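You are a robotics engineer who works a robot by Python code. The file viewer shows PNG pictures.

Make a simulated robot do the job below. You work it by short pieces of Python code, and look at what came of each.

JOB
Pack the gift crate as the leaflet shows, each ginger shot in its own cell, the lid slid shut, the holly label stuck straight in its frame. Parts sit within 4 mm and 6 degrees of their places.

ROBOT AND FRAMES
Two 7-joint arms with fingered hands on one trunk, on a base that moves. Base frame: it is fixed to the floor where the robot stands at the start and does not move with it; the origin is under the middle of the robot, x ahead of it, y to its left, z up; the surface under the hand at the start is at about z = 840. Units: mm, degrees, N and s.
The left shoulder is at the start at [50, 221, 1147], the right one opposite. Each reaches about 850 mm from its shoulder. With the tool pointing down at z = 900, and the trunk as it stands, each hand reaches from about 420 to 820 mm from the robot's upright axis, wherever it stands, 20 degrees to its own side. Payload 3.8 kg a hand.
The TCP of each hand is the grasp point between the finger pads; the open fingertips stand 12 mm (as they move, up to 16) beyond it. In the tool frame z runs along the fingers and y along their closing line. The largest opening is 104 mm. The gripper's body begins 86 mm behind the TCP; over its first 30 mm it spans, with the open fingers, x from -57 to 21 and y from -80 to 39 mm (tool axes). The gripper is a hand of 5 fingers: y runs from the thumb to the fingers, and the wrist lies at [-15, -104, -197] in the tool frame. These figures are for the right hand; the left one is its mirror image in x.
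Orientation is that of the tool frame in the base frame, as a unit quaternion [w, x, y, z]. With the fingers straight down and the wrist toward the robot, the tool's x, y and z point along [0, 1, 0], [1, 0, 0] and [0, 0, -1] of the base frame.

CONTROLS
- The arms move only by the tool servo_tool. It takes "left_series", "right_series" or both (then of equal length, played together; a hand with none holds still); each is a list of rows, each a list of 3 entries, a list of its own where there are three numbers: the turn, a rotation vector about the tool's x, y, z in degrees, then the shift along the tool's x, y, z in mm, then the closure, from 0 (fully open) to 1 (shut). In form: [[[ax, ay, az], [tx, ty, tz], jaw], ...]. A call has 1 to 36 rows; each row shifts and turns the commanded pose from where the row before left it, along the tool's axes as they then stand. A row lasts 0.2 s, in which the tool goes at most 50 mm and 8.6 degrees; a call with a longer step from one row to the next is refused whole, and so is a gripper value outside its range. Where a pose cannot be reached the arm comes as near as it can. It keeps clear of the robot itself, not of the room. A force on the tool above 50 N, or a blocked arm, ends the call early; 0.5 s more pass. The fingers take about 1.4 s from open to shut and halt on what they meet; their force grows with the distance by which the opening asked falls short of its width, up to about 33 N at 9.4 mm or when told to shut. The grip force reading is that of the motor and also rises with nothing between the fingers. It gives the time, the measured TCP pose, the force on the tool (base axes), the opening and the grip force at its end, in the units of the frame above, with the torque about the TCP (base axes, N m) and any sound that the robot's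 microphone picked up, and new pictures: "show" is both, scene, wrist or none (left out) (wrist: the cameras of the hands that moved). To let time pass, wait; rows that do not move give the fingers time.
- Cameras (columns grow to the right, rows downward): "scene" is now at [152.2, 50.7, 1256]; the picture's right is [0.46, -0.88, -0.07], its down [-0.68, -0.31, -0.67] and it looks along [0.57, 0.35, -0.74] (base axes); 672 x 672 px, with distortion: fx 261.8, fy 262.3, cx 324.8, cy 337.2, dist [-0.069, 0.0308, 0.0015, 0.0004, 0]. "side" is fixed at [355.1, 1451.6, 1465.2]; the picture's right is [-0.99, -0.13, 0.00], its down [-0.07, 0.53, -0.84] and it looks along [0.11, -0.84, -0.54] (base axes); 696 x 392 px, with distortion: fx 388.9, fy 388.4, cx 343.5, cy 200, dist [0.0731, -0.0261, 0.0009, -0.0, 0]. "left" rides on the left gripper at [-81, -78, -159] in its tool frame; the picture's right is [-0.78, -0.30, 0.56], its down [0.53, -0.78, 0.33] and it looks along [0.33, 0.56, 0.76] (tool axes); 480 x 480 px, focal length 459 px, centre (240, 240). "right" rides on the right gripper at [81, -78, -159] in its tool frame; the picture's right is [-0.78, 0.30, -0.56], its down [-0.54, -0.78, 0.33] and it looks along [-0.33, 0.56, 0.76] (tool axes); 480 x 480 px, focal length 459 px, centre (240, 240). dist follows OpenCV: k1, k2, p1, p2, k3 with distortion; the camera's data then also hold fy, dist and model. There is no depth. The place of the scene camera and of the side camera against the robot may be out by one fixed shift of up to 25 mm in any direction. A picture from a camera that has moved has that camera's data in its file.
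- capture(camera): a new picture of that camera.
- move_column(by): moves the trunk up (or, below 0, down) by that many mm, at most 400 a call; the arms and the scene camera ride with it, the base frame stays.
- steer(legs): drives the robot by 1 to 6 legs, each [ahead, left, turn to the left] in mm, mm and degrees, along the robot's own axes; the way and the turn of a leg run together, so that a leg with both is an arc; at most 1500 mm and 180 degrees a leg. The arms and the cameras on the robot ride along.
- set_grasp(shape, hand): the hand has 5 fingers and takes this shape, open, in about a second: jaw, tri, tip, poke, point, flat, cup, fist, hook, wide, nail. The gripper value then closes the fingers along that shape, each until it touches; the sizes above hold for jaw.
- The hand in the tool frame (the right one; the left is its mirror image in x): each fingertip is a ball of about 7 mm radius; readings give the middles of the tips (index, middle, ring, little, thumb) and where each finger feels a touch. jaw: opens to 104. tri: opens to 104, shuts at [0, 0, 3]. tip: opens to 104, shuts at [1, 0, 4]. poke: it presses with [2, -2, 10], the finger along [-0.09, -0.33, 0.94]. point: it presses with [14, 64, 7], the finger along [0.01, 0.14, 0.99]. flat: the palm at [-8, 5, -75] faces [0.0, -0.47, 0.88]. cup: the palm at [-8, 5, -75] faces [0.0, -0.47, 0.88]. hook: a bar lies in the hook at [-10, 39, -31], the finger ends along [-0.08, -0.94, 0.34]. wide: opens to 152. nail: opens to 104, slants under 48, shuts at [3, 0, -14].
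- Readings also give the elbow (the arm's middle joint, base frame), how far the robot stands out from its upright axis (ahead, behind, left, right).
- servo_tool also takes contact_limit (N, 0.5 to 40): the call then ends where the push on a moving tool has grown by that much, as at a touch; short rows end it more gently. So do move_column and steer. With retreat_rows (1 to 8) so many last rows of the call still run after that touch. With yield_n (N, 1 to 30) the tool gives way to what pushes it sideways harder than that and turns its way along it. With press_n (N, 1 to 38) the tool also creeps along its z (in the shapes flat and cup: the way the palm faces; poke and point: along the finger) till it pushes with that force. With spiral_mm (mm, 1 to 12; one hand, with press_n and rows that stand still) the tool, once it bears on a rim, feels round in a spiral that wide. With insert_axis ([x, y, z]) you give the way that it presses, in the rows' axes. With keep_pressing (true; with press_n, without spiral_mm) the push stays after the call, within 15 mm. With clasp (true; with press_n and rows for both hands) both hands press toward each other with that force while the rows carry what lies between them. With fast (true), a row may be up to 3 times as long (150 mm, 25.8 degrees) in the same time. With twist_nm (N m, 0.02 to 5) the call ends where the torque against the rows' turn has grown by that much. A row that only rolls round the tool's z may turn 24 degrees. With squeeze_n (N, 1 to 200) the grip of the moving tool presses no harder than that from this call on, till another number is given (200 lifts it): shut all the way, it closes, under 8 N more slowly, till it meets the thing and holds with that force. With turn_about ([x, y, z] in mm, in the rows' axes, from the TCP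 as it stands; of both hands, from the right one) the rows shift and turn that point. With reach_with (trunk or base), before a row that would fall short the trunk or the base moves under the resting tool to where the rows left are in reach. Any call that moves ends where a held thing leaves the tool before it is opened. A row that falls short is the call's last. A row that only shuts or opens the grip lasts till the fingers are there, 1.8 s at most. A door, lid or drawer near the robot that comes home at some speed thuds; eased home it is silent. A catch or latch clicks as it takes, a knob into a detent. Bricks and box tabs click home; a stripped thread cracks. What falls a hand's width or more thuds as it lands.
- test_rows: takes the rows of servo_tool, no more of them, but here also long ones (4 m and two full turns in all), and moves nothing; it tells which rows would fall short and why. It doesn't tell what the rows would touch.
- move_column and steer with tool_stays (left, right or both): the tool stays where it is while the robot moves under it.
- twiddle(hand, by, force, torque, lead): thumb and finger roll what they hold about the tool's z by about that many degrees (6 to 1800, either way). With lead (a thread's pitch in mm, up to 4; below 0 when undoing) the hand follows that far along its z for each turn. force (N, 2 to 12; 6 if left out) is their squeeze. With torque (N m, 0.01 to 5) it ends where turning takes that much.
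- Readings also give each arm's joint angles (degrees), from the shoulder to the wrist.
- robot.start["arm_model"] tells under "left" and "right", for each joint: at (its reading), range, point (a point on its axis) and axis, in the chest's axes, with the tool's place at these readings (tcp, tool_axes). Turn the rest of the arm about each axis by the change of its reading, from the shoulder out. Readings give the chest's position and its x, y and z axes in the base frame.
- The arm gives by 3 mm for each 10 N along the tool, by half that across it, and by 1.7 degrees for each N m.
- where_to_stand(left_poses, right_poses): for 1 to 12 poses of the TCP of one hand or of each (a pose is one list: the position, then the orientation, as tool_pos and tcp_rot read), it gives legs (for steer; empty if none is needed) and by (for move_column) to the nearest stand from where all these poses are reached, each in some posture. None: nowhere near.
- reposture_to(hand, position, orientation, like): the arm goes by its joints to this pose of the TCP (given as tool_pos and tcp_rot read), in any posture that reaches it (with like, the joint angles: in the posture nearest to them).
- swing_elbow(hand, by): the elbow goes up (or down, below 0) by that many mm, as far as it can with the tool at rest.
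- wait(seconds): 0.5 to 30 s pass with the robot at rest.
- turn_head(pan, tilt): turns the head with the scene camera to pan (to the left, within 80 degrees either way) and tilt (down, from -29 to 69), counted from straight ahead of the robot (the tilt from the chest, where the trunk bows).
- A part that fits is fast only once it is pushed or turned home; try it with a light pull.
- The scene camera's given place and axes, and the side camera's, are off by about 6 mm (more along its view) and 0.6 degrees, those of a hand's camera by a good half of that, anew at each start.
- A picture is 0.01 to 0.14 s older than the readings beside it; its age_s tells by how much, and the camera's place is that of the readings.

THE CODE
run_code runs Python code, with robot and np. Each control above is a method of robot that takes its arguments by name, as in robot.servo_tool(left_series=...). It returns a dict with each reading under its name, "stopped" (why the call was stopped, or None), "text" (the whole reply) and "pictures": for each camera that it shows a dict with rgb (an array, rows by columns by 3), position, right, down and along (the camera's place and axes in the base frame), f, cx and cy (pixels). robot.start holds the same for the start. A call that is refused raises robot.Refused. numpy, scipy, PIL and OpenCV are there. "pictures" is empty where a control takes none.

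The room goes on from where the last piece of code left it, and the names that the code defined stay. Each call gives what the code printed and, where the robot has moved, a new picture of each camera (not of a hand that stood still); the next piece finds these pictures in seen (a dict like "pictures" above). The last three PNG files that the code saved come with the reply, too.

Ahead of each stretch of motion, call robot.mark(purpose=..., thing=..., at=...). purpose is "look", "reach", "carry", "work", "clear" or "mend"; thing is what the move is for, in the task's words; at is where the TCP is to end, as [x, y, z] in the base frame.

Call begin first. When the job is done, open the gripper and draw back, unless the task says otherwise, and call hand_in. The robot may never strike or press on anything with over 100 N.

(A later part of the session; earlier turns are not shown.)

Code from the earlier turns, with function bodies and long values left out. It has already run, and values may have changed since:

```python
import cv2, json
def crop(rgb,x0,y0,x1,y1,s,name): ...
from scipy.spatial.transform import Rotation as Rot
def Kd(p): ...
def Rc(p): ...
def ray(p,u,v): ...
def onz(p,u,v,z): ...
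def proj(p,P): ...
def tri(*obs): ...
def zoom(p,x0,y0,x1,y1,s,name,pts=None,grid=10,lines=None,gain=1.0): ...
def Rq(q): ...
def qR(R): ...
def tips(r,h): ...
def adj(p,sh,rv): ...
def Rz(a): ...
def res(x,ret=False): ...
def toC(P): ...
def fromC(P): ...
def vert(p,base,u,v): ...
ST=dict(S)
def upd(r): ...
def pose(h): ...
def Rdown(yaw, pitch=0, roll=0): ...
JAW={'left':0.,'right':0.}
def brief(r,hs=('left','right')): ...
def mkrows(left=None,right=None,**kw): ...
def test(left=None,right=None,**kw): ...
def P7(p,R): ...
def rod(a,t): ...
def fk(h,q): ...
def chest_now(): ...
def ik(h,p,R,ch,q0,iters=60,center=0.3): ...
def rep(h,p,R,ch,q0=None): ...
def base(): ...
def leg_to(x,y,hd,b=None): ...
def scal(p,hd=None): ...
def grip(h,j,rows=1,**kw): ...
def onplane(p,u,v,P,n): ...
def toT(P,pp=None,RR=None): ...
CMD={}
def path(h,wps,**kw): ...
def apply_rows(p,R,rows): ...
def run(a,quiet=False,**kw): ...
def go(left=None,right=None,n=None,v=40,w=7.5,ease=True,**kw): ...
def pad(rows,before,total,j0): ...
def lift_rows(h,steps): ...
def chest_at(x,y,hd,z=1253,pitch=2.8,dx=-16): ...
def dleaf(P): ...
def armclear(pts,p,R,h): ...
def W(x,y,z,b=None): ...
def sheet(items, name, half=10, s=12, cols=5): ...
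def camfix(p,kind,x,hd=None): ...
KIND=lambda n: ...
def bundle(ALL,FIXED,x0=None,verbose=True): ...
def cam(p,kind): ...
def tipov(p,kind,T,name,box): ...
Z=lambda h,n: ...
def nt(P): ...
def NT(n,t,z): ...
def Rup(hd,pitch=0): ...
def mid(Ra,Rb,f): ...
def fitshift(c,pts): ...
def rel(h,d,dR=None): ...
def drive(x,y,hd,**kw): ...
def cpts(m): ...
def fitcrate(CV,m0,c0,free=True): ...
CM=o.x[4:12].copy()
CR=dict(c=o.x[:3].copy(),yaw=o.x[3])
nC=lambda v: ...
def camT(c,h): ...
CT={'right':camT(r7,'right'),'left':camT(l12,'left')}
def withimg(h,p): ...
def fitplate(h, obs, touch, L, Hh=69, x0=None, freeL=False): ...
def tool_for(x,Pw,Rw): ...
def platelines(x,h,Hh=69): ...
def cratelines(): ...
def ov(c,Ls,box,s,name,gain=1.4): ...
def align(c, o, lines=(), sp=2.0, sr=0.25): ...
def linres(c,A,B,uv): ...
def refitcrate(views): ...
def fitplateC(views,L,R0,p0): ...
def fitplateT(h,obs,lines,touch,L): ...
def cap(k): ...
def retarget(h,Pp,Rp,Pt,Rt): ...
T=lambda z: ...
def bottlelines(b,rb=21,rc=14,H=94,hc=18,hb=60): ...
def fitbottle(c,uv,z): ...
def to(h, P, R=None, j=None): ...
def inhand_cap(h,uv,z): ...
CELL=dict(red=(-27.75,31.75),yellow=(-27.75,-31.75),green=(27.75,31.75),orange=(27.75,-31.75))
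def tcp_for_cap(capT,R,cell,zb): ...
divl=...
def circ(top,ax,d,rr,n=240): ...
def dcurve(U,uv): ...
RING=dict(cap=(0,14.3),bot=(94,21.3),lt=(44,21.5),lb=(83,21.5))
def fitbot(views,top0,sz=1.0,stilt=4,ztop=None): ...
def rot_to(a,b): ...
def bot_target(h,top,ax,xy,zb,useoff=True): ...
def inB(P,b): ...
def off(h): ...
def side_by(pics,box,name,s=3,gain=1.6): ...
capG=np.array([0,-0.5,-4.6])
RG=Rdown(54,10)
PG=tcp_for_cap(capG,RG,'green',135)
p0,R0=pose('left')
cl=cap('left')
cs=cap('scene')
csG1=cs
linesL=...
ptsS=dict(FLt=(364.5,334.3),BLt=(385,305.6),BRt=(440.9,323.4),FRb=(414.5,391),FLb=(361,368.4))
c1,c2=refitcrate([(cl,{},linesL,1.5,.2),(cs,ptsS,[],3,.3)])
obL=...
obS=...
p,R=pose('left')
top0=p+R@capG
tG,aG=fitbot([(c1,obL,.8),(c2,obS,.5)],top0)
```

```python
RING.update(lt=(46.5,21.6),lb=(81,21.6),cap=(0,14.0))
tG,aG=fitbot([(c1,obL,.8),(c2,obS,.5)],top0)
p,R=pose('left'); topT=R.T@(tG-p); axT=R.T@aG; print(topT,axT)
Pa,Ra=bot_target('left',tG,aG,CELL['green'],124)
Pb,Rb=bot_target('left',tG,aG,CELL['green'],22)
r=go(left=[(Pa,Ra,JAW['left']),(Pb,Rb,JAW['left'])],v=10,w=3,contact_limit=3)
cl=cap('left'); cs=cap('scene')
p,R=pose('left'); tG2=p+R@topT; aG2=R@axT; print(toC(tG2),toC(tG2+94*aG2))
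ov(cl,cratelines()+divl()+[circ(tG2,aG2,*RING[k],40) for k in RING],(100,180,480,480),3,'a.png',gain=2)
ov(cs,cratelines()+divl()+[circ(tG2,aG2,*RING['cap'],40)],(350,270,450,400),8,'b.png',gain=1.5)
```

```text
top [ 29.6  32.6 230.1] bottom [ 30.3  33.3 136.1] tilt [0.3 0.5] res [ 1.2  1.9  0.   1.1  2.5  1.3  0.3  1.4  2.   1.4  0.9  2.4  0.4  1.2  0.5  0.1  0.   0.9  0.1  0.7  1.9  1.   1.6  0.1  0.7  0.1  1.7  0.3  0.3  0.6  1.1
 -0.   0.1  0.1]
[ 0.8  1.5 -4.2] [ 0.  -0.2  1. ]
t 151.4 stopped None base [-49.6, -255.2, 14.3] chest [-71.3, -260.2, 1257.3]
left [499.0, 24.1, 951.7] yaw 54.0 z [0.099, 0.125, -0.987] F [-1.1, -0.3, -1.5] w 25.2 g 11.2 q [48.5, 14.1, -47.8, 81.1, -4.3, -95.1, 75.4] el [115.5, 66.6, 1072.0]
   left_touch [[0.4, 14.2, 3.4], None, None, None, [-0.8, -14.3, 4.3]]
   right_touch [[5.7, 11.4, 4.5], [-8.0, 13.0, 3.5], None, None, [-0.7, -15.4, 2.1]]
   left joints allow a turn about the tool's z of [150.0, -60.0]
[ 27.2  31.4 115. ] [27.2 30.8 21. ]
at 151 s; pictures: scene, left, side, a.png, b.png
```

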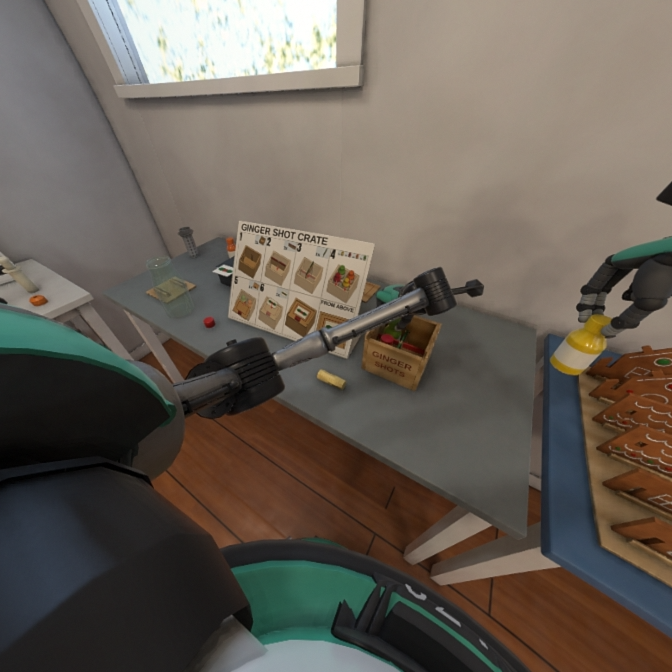

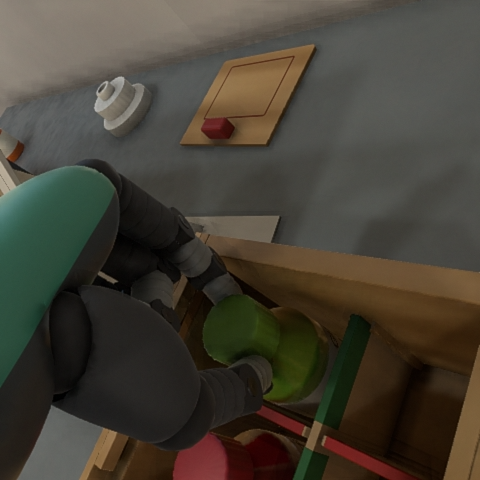

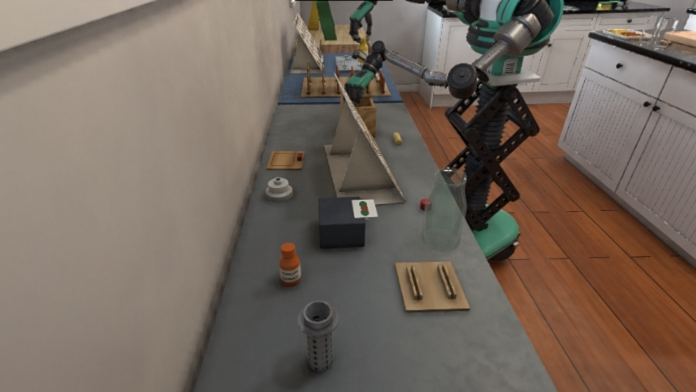

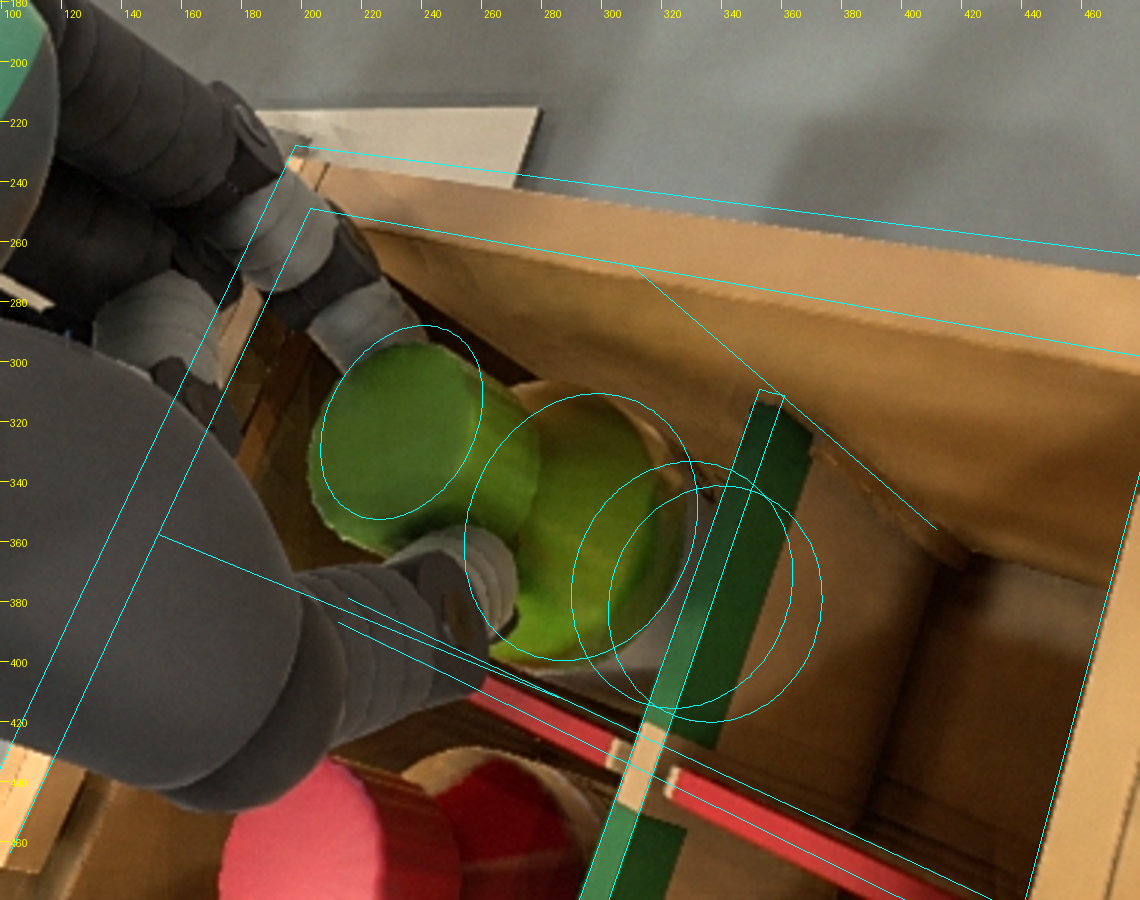

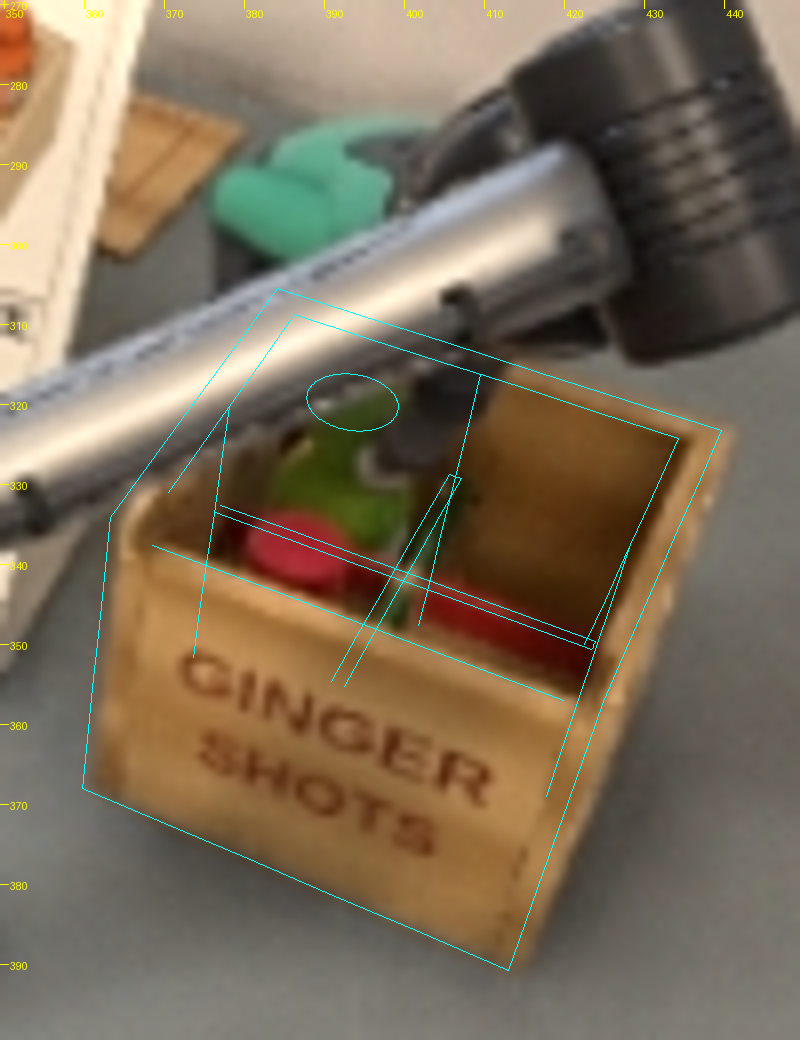

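```python
clG2=cl; clLid2=cl
zoom(cl,180,215,480,375,4,'a.png',gain=2.2)
zoom(cl,70,380,340,480,5,'b.png',gain=2.2)
zoom(cl,280,290,480,480,5,'c.png',gain=2.4)
```

```text
at 151 s; pictures: a.png, b.png, c.png
```

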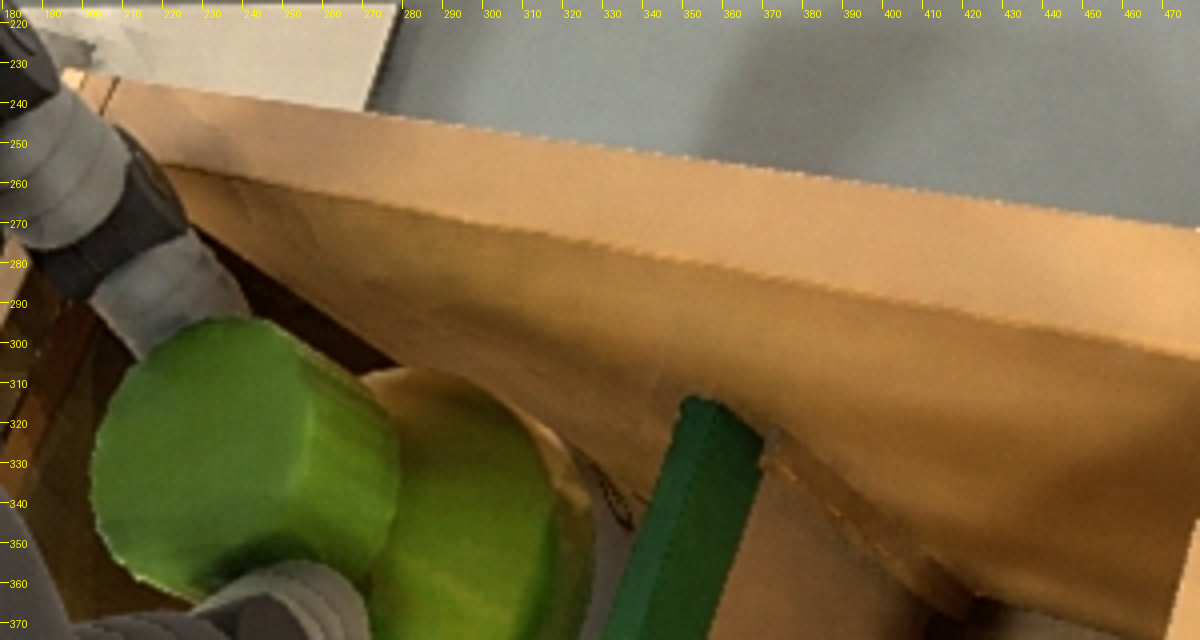

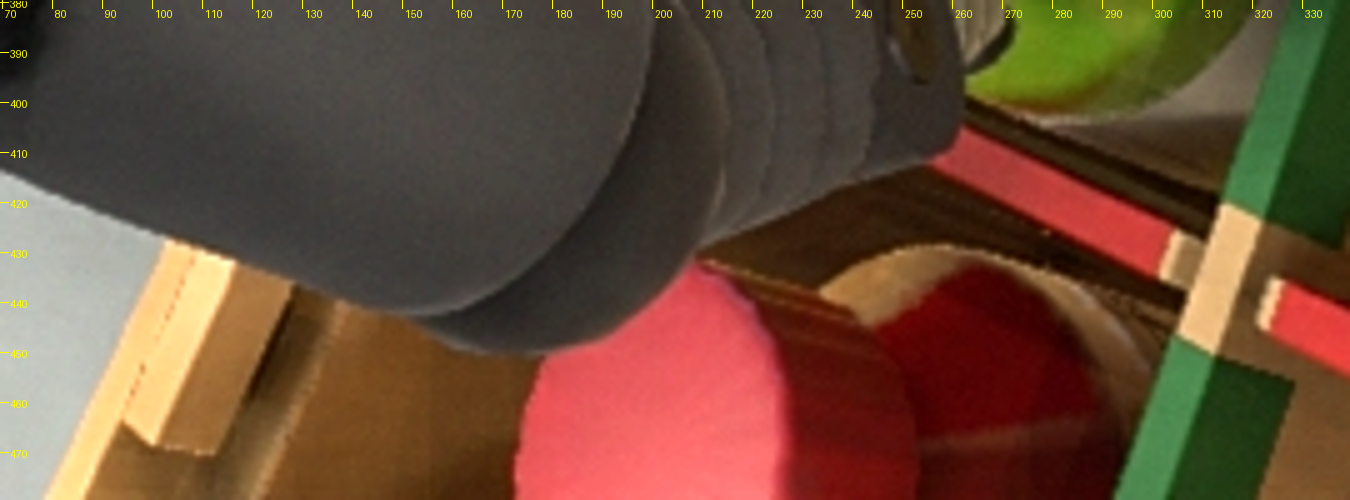

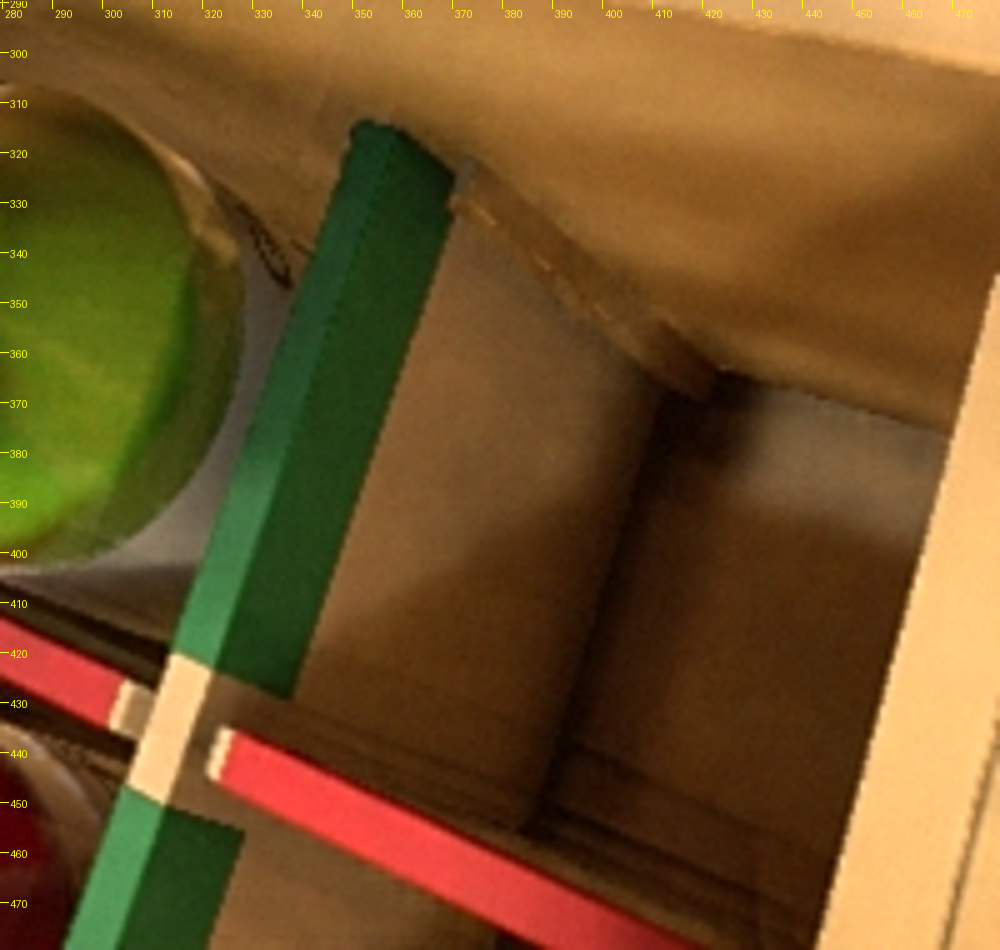

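```python
linesL=[('BLt','BRt',(329.5,250.3)),('BLt','BRt',(477,271.5)),('iBLt','iBRt',(222,255.8)),('iBLt','iBRt',(477,304)),('FLt','BLt',(102.5,427.5)),('FLt','BLt',(78.9,478.5)),('lipL','iBLt',(116.5,431.9)),('lipR','iBRt',(478.9,345.1)),('lipR','iBRt',(443.1,478.5))]
c3,=refitcrate([(cl,dict(BLt=(196,231.5),lipL=(100.5,468.9),lipLo=(93.9,463.7)),linesL,1.5,.2)])
obG=dict(cap=[(202.5,332),(212,307.5),(235.8,293.5),(257,314.5),(253.8,334.5),(207,353.3)],lt=[(328.3,353.5),(319.5,383.5),(301.5,400.5)])
p,R=pose('left')
tG,aG=fitbot([(c3,obG,.8)],p+R@capG,stilt=1.5)
print('in tool',R.T@(tG-p))
obR=dict(cap=[(172.5,473.5),(174.5,459.5),(178.5,451),(209.5,432.3),(221.5,441.9),(226.9,459.5),(226.5,475.5)])
tR,aR=fitbot([(c3,obR,.8)],fromC([-30,28,103.5]),stilt=.01,sz=.3)
ov(c3,cratelines()+divl()+[circ(tG,aG,*RING[k],40) for k in RING]+[circ(tR,aR,*RING[k],40) for k in ('cap','lt')],(70,200,480,480),3,'a.png',gain=2)
ov(c3,divl()+[circ(tR,aR,*RING[k],40) for k in ('cap','lt')],(160,380,350,480),6,'b.png',gain=2)
```

```text
crate [476.  -11.6  10.7] cams [[0.0, -0.0, -0.31, -0.03, 0.06, -0.02]] res [ 0.2 -0.3 -0.6  0.1  0.4 -0.2  0.4  1.1 -1.  -1.  -0.2  0.7 -1.1  0.   0.1  0.  -0.  -0.2 -0.1  0.3 -0.1]
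top [ 26.2  31.5 115.5] bottom [26.5 32.5 21.5] tilt [0.1 0.6] res [0.3 0.3 0.4 0.2 0.2 0.9 0.  0.  0.  0.4 0.1 0.4]
in tool [ 2.6 -0.9 -5.1]
top [-28.5  27.2 103.5] bottom [-28.5  27.2   9.5] tilt [ 0. -0.] res [ 0.4  0.4  0.2  0.1  0.2  0.3  0.1 -0.   0.  -0. ]
at 151 s; pictures: a.png, b.png
```

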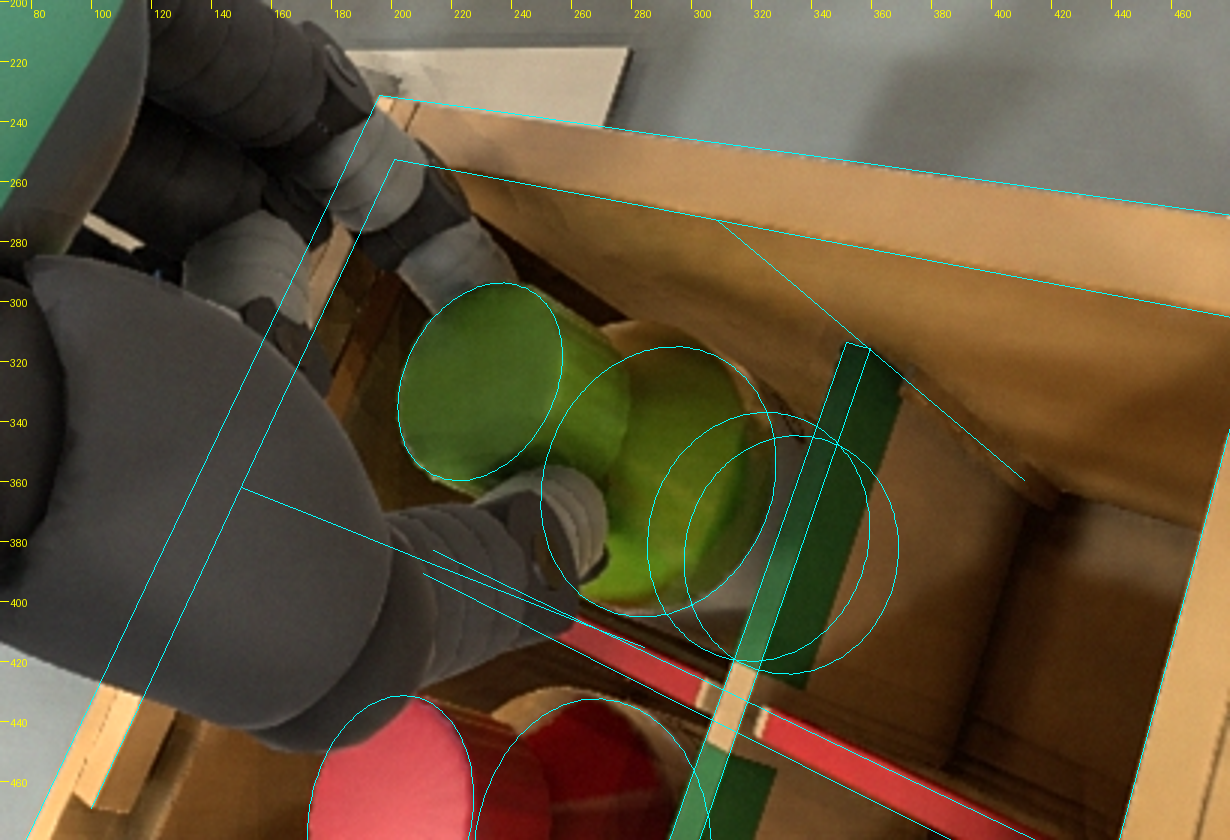

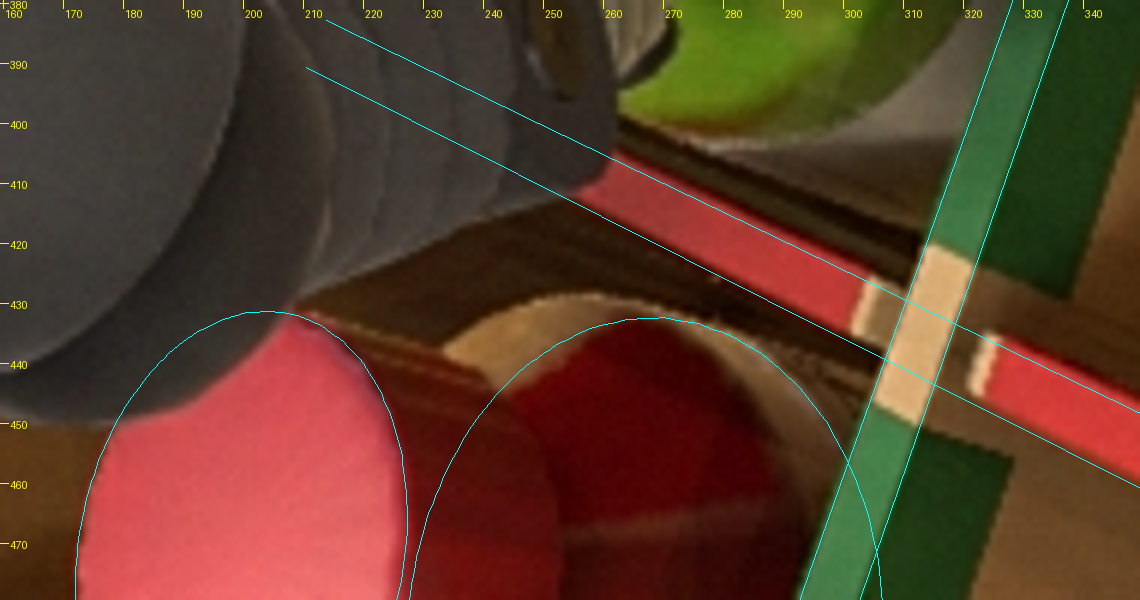

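```python
for nm,uv in dict(tip=(228,298),dip=(207,267),pip=(177,230),mcp=(95,185),ttip=(255,374),tip2=(240,390),tmid=(200,400)).items():
    print(nm,onplane(CT['left'],*uv,[0,0,0],[1,0,0]),onplane(CT['left'],*uv,[-3,0,0],[1,0,0]))
ch=chest_now(); q0=np.array(ST['left_joint angles'])
for hd,pt in ((65,15),(75,15),(75,22),(82,22),(90,22)):
    R=Rdown(hd,pt); P=fromC([-28,30,100]); q,e,mg,pts=ik('left',P,R,ch,q0,center=0.02); print(hd,pt,'err %.1f mg %.0f'%(e,mg),q,'el',pts[3],'wr',pts[5])
    p1,R1=pose('left')
    rr=robot.test_rows(**mkrows([(p1+[0,0,20],R1,.68),(P+[0,0,25],R,.68),(P,R,.68)],None)); print(rr['text'][:200])
```

```text
tip [ 0.  17.6  1.8] [-3.  14.2 -3.9]
dip [ 0.  31.1 -8. ] [ -3.   27.3 -13.3]
pip [  0.   45.4 -23.6] [ -3.   41.1 -28.3]
mcp [  0.   46.  -68.6] [ -3.   41.6 -71.7]
ttip [  0.  -18.2   3.5] [ -3.  -20.3  -2.2]
tip2 [  0.  -26.4 -11.7] [ -3.  -28.2 -16.9]
tmid [  0.  -32.1 -37.8] [ -3.  -33.7 -42. ]
65 15 err 0.0 mg 7 [  41.5   13.1  -49.8   89.1  -16.3 -107.5   84.4] el [  92.4   55.1 1042.5] wr [ 365.1 -118.7 1104.6]
every row is in reach
left fingertips at the last pose, as now bent (base frame): [[450.0, 31.0, 942.0], [426.0, 2.0, 997.0], [411.0, 6.0, 1003.0], [399.0, 9.0, 1009.0], [434.0, -2.0, 934.0]]
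75 15 err 0.0 mg 2 [  43.4    7.8  -48.2   81.6  -19.4 -112.7   89.4] el [ 108.    31.6 1047.5] wr [ 389.1 -130.2 1104.6]
every row is in reach
left fingertips at the last pose, as now bent (base frame): [[447.0, 32.0, 942.0], [429.0, 0.0, 997.0], [413.0, 1.0, 1003.0], [400.0, 2.0, 1009.0], [437.0, -4.0, 934.0]]
75 22 err 0.0 mg 2 [  42.9    6.7  -51.3   79.8  -26.1 -112.8   90.2] el [ 107.    24.6 1044.4] wr [ 384.2 -148.4 1084.9]
every row is in reach
left fingertips at the last pose, as now bent (base frame): [[447.0, 32.0, 945.0], [427.0, -7.0, 994.0], [411.0, -6.0, 1001.0], [398.0, -6.0, 1006.0], [438.0, -2.0, 931.0]]
82 22 err 0.0 mg 0 [  42.9    1.   -46.5   73.1  -31.7 -114.8   91.5] el [ 115.    -1.8 1046. ] wr [ 404.3 -154.4 1084.9]
every row is in reach
left fingertips at the last pose, as now bent (base frame): [[445.0, 32.0, 945.0], [430.0, -9.0, 994.0], [413.0, -10.0, 1001.0], [401.0, -11.0, 1006.0], [440.0, -3.0, 931.0]]
90 22 err 1.6 mg 0 [  42.7   -7.1  -37.3   64.5  -42.  -115.    92.4] el [ 122.9  -38.6 1051. ] wr [ 427.9 -158.1 1084.9]
every row is in reach
left fingertips at the last pose, as now bent (base frame): [[442.0, 32.0, 945.0], [433.0, -10.0, 994.0], [417.0, -14.0, 1000.0], [405.0, -17.0, 1006.0], [442.0, -3.0, 931.0]]
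at 151 s; pictures: scene, side
```

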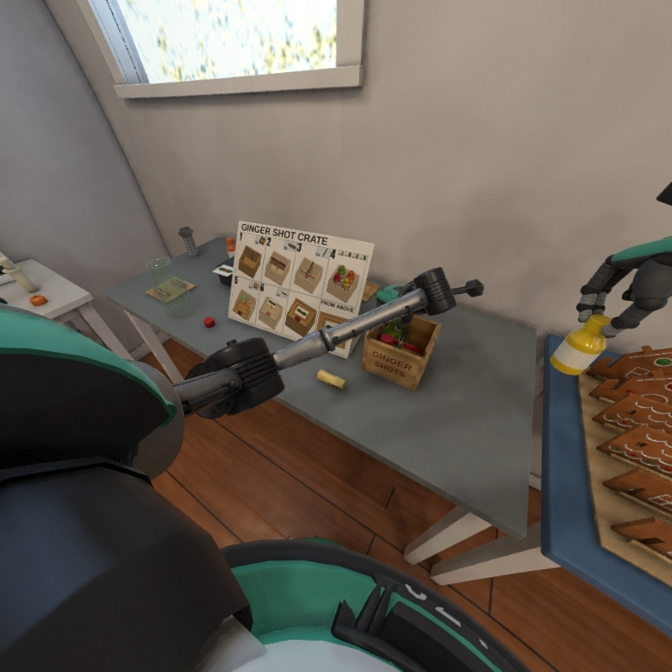

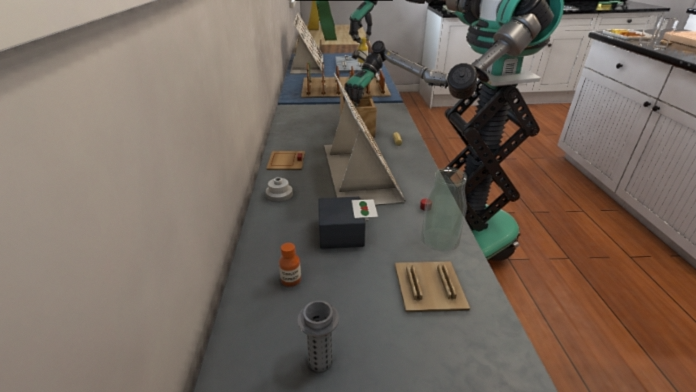

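```python
def shiftof(a,b,box):
    x0,y0,x1,y1=box; A=cv2.cvtColor(a['rgb'],cv2.COLOR_RGB2GRAY).astype(np.float32); B=cv2.cvtColor(b['rgb'],cv2.COLOR_RGB2GRAY).astype(np.float32)
    M=np.array([[1,0,x0],[0,1,y0]],np.float32)
    try: cc,M=cv2.findTransformECC(A[y0:y1,x0:x1],B,M,cv2.MOTION_TRANSLATION,(3,100,1e-6),None,1)
    except Exception as e: return None
    return np.round(M[:,2]-[x0,y0],2).tolist(),round(cc,3)
print('crate',shiftof(csG1,cs,(358,352,428,395)),'cork',shiftof(csG1,cs,(310,365,352,395)))
def rotv(ax,deg): ax=np.array(ax,float); return Rot.from_rotvec(ax/np.linalg.norm(ax)*np.radians(deg)).as_matrix()
def lean_target(h,top,ax,xy,zb,dhead,lean,leandir):
    # bottom centre at crate (xy,zb); the top leans by 'lean' degrees toward crate heading leandir
    p0,R0=pose(h); pc,Rc_=CMD.get(h,(p0,R0))
    d=Rz(CR['yaw']+leandir)@np.array([1,0,0.]); up=np.array([0,0,1.])*np.cos(np.radians(lean))+d*np.sin(np.radians(lean))
    dR=rot_to(np.array([0,0,-1.]),-up)@Rz(dhead)@rot_to(ax,np.array([0,0,-1.]))
    T=fromC([*xy,zb])+94*up
    return T+dR@(p0-top)+(pc-p0),dR@Rc_
P1,R1=lean_target('left',tG,aG,CELL['green'],21,12,3,230)
P2,R2=lean_target('left',tG,aG,CELL['green'],9.5,13,4,230)
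print(toC(P1),toC(P2),CMD['left'][0],pose('left')[0])
r=test(left=[(P1,R1,1),(P2,R2,1)])
```

```text
crate ([0.27, 0.19], 0.839) cork ([0.13, 0.07], 0.967)
[ 27.9  27.3 110. ] [26.9 26.2 98.4] [499.2  23.4 951.6] [499.   24.1 951.7]
every row is in reach
left fingertips at the last pose, as now bent (base frame): [[504.0, 38.0, 940.0], [482.0, 10.0, 996.0], [466.0, 14.0, 1002.0], [454.0, 17.0, 1008.0], [490.0, 3.0, 933.0]]
at 151 s; pictures: scene, side
```

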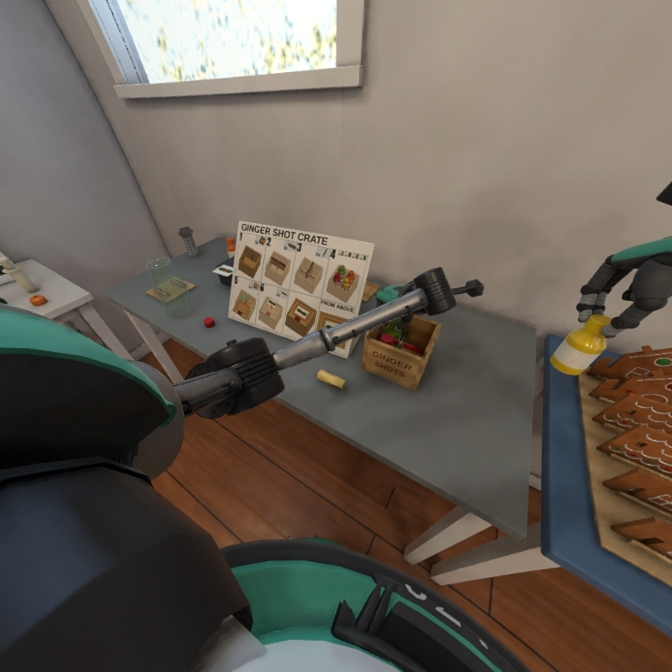

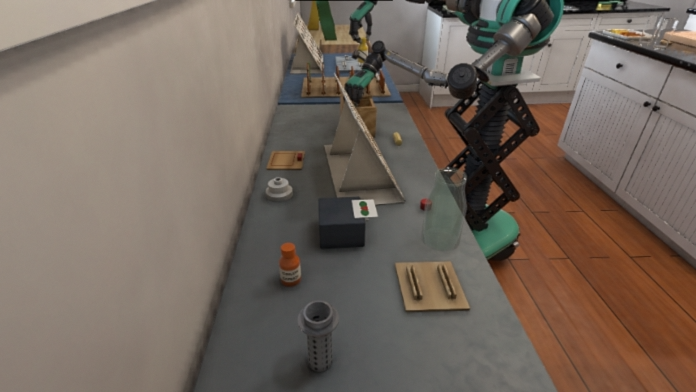

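```python
P1,R1=lean_target('left',tG,aG,CELL['green'],18,11,3,230)
P2,R2=lean_target('left',tG,aG,CELL['green'],10.5,13,4,230)
p,R=pose('left'); topT=R.T@(tG-p); axT=R.T@aG
r=go(left=[(P1,R1,JAW['left']),(P2,R2,JAW['left'])],v=2.5,w=2.5,contact_limit=3)
cl=cap('left'); cs=cap('scene')
p,R=pose('left'); tG2=p+R@topT; aG2=R@axT; print(toC(tG2),toC(tG2+94*aG2))
ov(cl,cratelines()+divl()+[circ(tG2,aG2,*RING[k],40) for k in ('cap','lt')],(70,180,480,480),3,'a.png',gain=2)
print('crate',shiftof(csG1,cs,(358,358,428,395)),'cork',shiftof(csG1,cs,(310,365,352,395)))
```

```text
t 153.5 stopped None base [-49.6, -255.2, 14.3] chest [-70.6, -259.5, 1258.0]
left [496.6, 20.9, 942.9] yaw 67.0 z [0.099, 0.197, -0.975] F [-0.5, 0.3, -1.7] w 25.2 g 10.8 q [50.5, 8.4, -50.4, 72.7, -10.5, -101.2, 86.9] el [133.4, 38.3, 1076.7]
   left_touch [[0.7, 14.2, 3.6], None, None, None, [-1.1, -14.9, 2.6]]
   right_touch [[6.0, 11.3, 4.4], [-8.2, 12.9, 3.6], None, None, [-0.8, -15.1, 2.4]]
   left joints allow a turn about the tool's z of [170.0, -50.0]
[ 22.9  27.8 106.5] [26.8 33.3 12.8]
crate ([0.22, 0.34], 0.694) cork ([0.5, 0.57], 0.934)
at 154 s; pictures: scene, left, side, a.png
```

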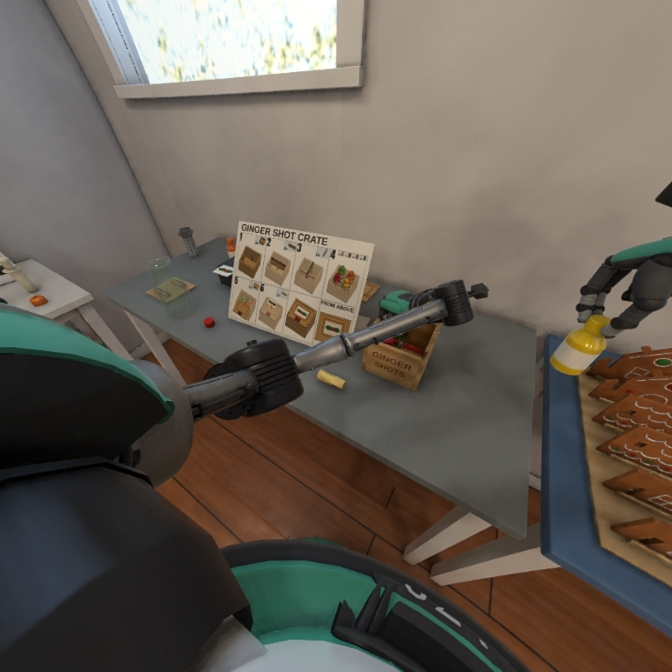

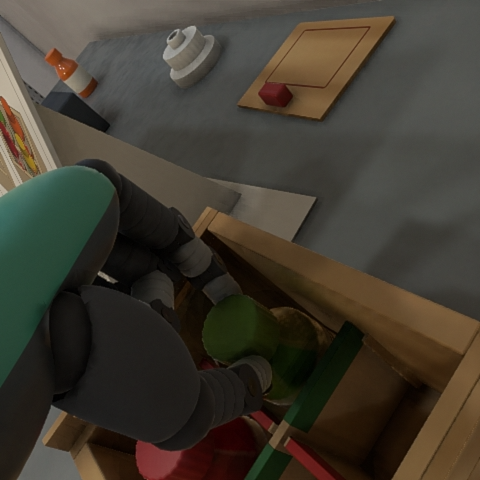

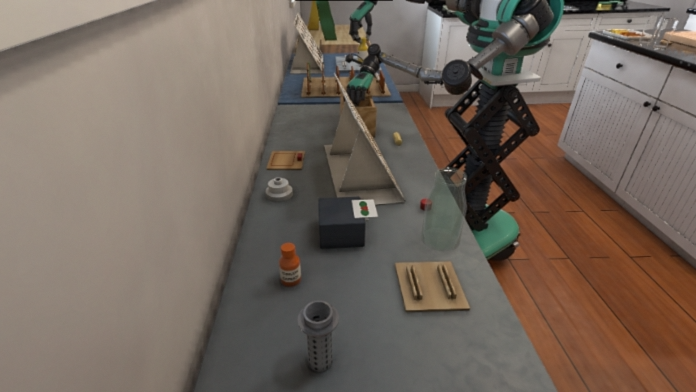

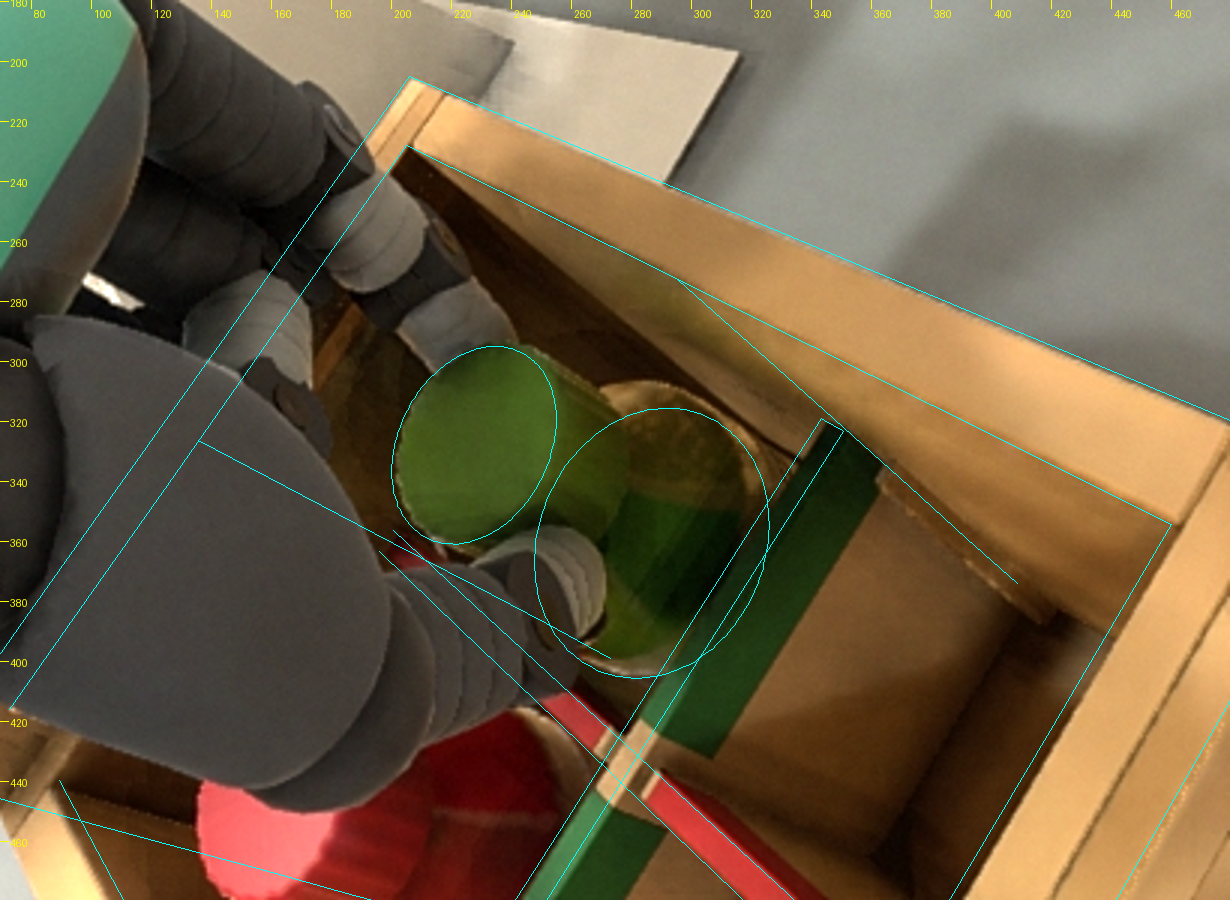

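```python
clLid3=cl
r=go(left=[rel('left',[0.5,-0.3,-2.2])+(JAW['left'],)],v=1.2,ease=False)
out=Rz(CR['yaw']+50)@np.array([1,0,0.])
p,R=CMD['left']
robot.mark(purpose='clear',thing='green ginger shot',at=(p+[0,0,45]).tolist())
grip('left',0.695)
r=go(left=[(p+out*1.5+[0,0,5],R,.695),(p+out*3.5+[0,0,11],R,.695),(p+out*4+[0,0,18],R,.695)],v=3.5,ease=False,quiet=True)
r=go(left=[(p+out*2+[0,0,45],R,.695)],v=14)
cl=cap('left'); cs=cap('scene')
ov(cl,cratelines()+divl()+[circ(fromC([*CELL['green'],103.5]),np.array([0,0,-1.]),*RING[k],40) for k in ('cap','lt')],(100,200,480,480),3,'a.png',gain=2)
print('crate',shiftof(csG1,cs,(358,358,428,395)),'cork',shiftof(csG1,cs,(310,365,352,395)))
```

```text
t 154.4 stopped None base [-49.6, -255.2, 14.3] chest [-70.8, -259.6, 1258.0]
left [495.8, 19.6, 940.2] yaw 67.0 z [0.099, 0.197, -0.975] F [0.3, -0.2, -0.4] w 25.2 g 11.2 q [50.4, 8.2, -50.5, 72.2, -10.7, -100.9, 87.1] el [127.1, 39.4, 1076.3]
   left_touch [[0.1, 14.6, 3.0], None, None, None, [-1.3, -15.6, 2.6]]
   right_touch [[5.3, 11.2, 3.9], [-8.2, 12.9, 4.0], None, None, [-1.0, -14.8, 1.8]]
   left joints allow a turn about the tool's z of [170.0, -50.0]
t 155.3 stopped None base [-49.6, -255.2, 14.3] chest [-70.6, -259.6, 1258.0]
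left [497.3, 19.2, 940.1] yaw 67.0 z [0.099, 0.197, -0.975] F [-0.3, 0.7, 0.3] w 30.5 g 0.0 q [50.3, 8.3, -50.5, 72.4, -10.6, -100.9, 87.1] el [128.5, 40.9, 1074.4]
   left_mean force [-0.13, 0.19, 0.28]
   right_mean force [0.02, 0.05, -1.31]
   right_touch [[6.0, 10.6, 3.9], [-8.5, 12.7, 4.4], None, None, [-0.8, -14.8, 1.6]]
   left joints allow a turn about the tool's z of [170.0, -50.0]
[[-0.5, 21.1, 4.4], [8.6, -2.5, -58.0], [24.4, -3.4, -65.5], [37.8, -4.8, -71.0], [0.3, -22.5, 3.4]]
t 157.7 stopped None base [-49.6, -255.2, 14.3] chest [-70.7, -259.6, 1258.0]
left [498.0, 22.0, 985.2] yaw 67.0 z [0.101, 0.196, -0.975] F [0.1, 0.1, -0.3] w 33.2 g 0.1 q [53.2, 8.5, -48.4, 75.7, -9.9, -105.3, 83.1] el [137.8, 44.8, 1085.9]
   right_touch [[5.8, 11.1, 4.3], [-7.7, 13.4, 3.2], None, None, [-0.6, -15.2, 2.2]]
   left joints allow a turn about the tool's z of [170.0, -50.0]
crate ([0.24, 0.38], 0.777) cork ([0.31, 0.32], 0.975)
at 158 s; pictures: scene, left, side, a.png
```

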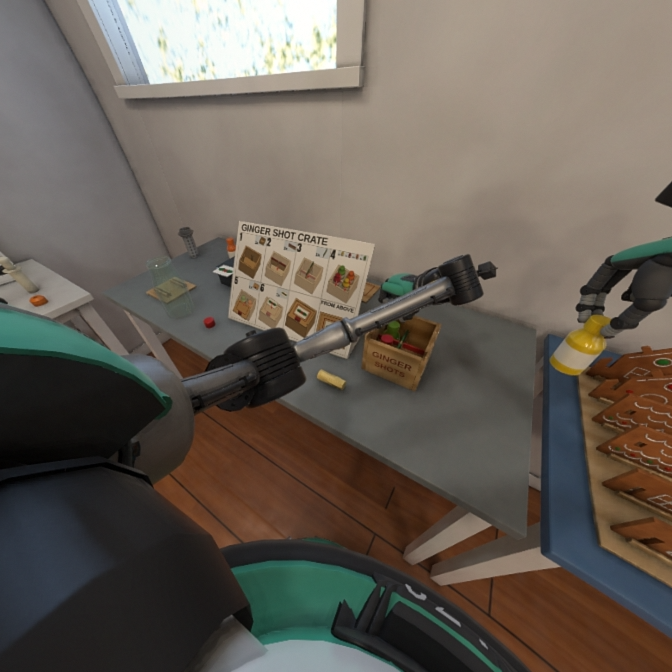

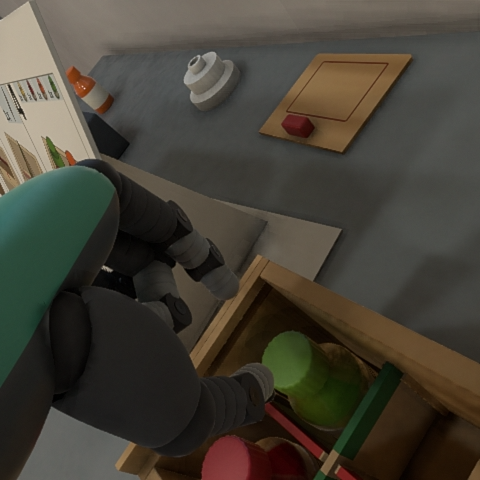

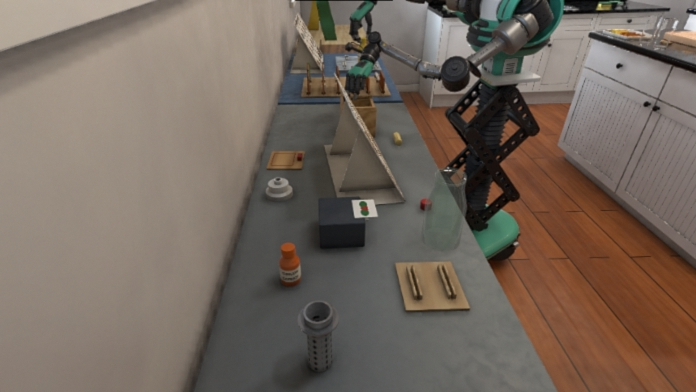

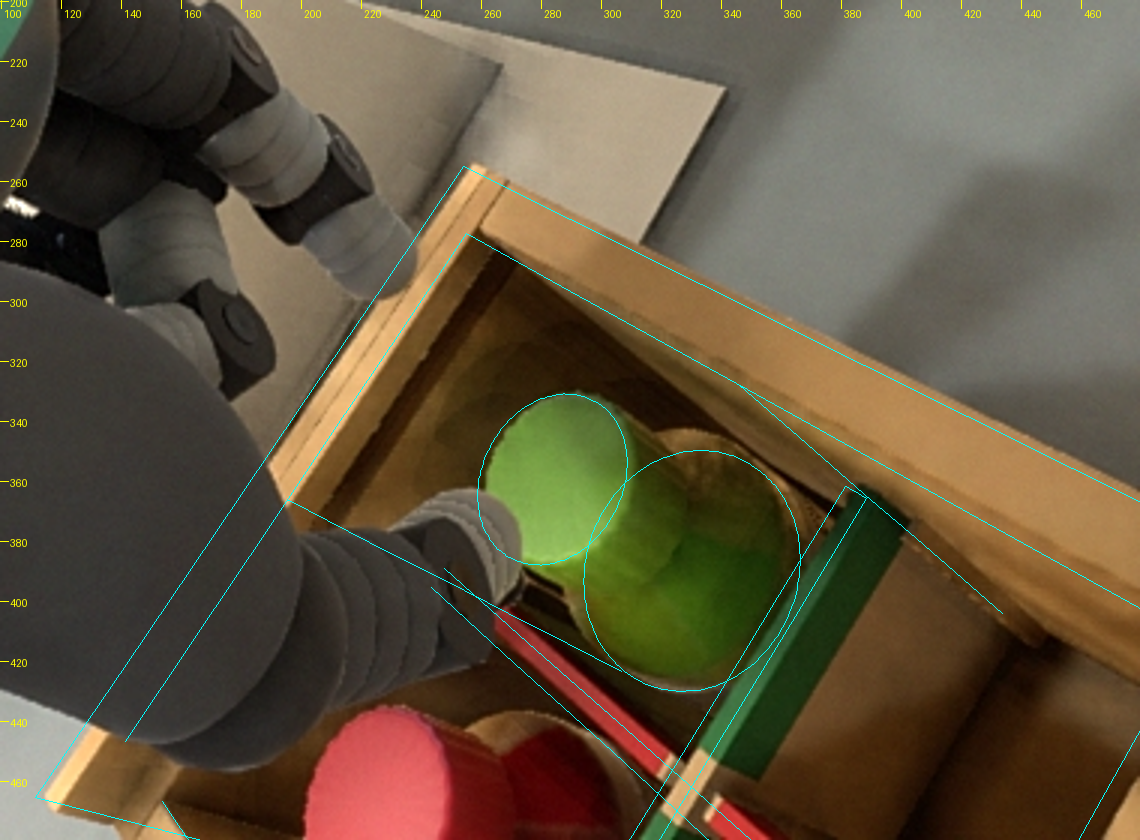

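```python
clLid4=cl; csG2=cs
capY=np.array([-0.8,-2.7,-4.6])
RY=Rdown(55,-8); PY=tcp_for_cap(capY,RY,'yellow',135)
pL,RL=CMD['left']; PLr=W(420,260,1130); RLr=Rdown(0,8)
wl=[(pL+[-20,8,60],mid(RL,RLr,.15),.6),(np.array([390,75,1115.]),mid(RL,RLr,.6),.6),(PLr,RLr,.6)]
rowsL=path('left',wl,v=40,w=7.5)
rowsR=path('right',[(PY+[8,-70,30],mid(pose('right')[1],RY,.75),JAW['right']),(PY,RY,JAW['right'])],v=30,w=4)
print(len(rowsL),len(rowsR))
dl=7; tot=max(len(rowsL),dl+len(rowsR))
A=dict(left_series=pad(rowsL,0,tot,JAW['left']),right_series=pad(rowsR,dl,tot,JAW['right']))
PLs=apply_rows(*CMD['left'],A['left_series']); PRs=apply_rows(*CMD.get('right',pose('right')),A['right_series'])
def handpts(p,R,h):
    sx=1 if h=='right' else -1
    return p+np.array([[0,0,0],[0,0,90],[-15*sx,0,-90],[-15*sx,-50,-140],[-15*sx,-104,-197],[81*sx,-78,-159],[-50*sx,20,-70]])@R.T
for a,b in zip(PLs,PRs):
    X=handpts(*a,'left')[[0,2,3,4,5,6]]; Y=handpts(*b,'right'); print(a[0],b[0],round(np.linalg.norm(X[:,None]-Y[None],axis=2).min()),round(dleaf(X).min()))
print(robot.test_rows(**A)['text'])
```

```text
10 9
[ 491.7   23.4 1012. ] [ 487.1 -290.8 1129.3] 182 94
[ 480.5   28.  1040.9] [ 487.1 -290.8 1129.3] 187 96
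[ 463.9   36.4 1064.4] [ 487.1 -290.8 1129.3] 187 101
[ 441.5   49.3 1086.6] [ 487.1 -290.8 1129.3] 182 112
[ 415.2   63.9 1104.6] [ 487.1 -290.8 1129.3] 195 130
[ 388.2   75.6 1115.5] [ 487.1 -290.8 1129.3] 220 152
[ 361.6   84.3 1122. ] [ 487.1 -290.8 1129.3] 251 175
[ 336.    91.4 1126.7] [ 483.9 -269.4 1127.8] 265 197
[ 312.8   96.8 1129.3] [ 480.1 -243.2 1124.7] 275 217
[ 293.2  100.5 1130. ] [ 475.9 -213.2 1119.6] 278 233
[ 293.2  100.5 1130. ] [ 471.5 -181.1 1112.6] 255 233
[ 293.2  100.5 1130. ] [ 467.3 -148.5 1104.3] 233 233
[ 293.2  100.5 1130. ] [ 463.3 -117.1 1095.6] 213 233
[ 293.2  100.5 1130. ] [ 460.   -88.9 1085.6] 198 233
[ 293.2  100.5 1130. ] [ 457.3  -64.9 1074.7] 187 233
[ 293.2  100.5 1130. ] [ 455.2  -45.8 1065.2] 178 233
every row is in reach
left fingertips at the last pose, as now bent (base frame): [[316.0, 103.0, 1130.0], [282.0, 111.0, 1177.0], [278.0, 128.0, 1184.0], [276.0, 140.0, 1191.0], [269.0, 103.0, 1124.0]]
right fingertips at the last pose, as now bent (base frame): [[456.0, -29.0, 1061.0], [472.0, -37.0, 1062.0], [478.0, -56.0, 1132.0], [488.0, -63.0, 1138.0], [443.0, -62.0, 1067.0]]
at 158 s; pictures: scene, side
```

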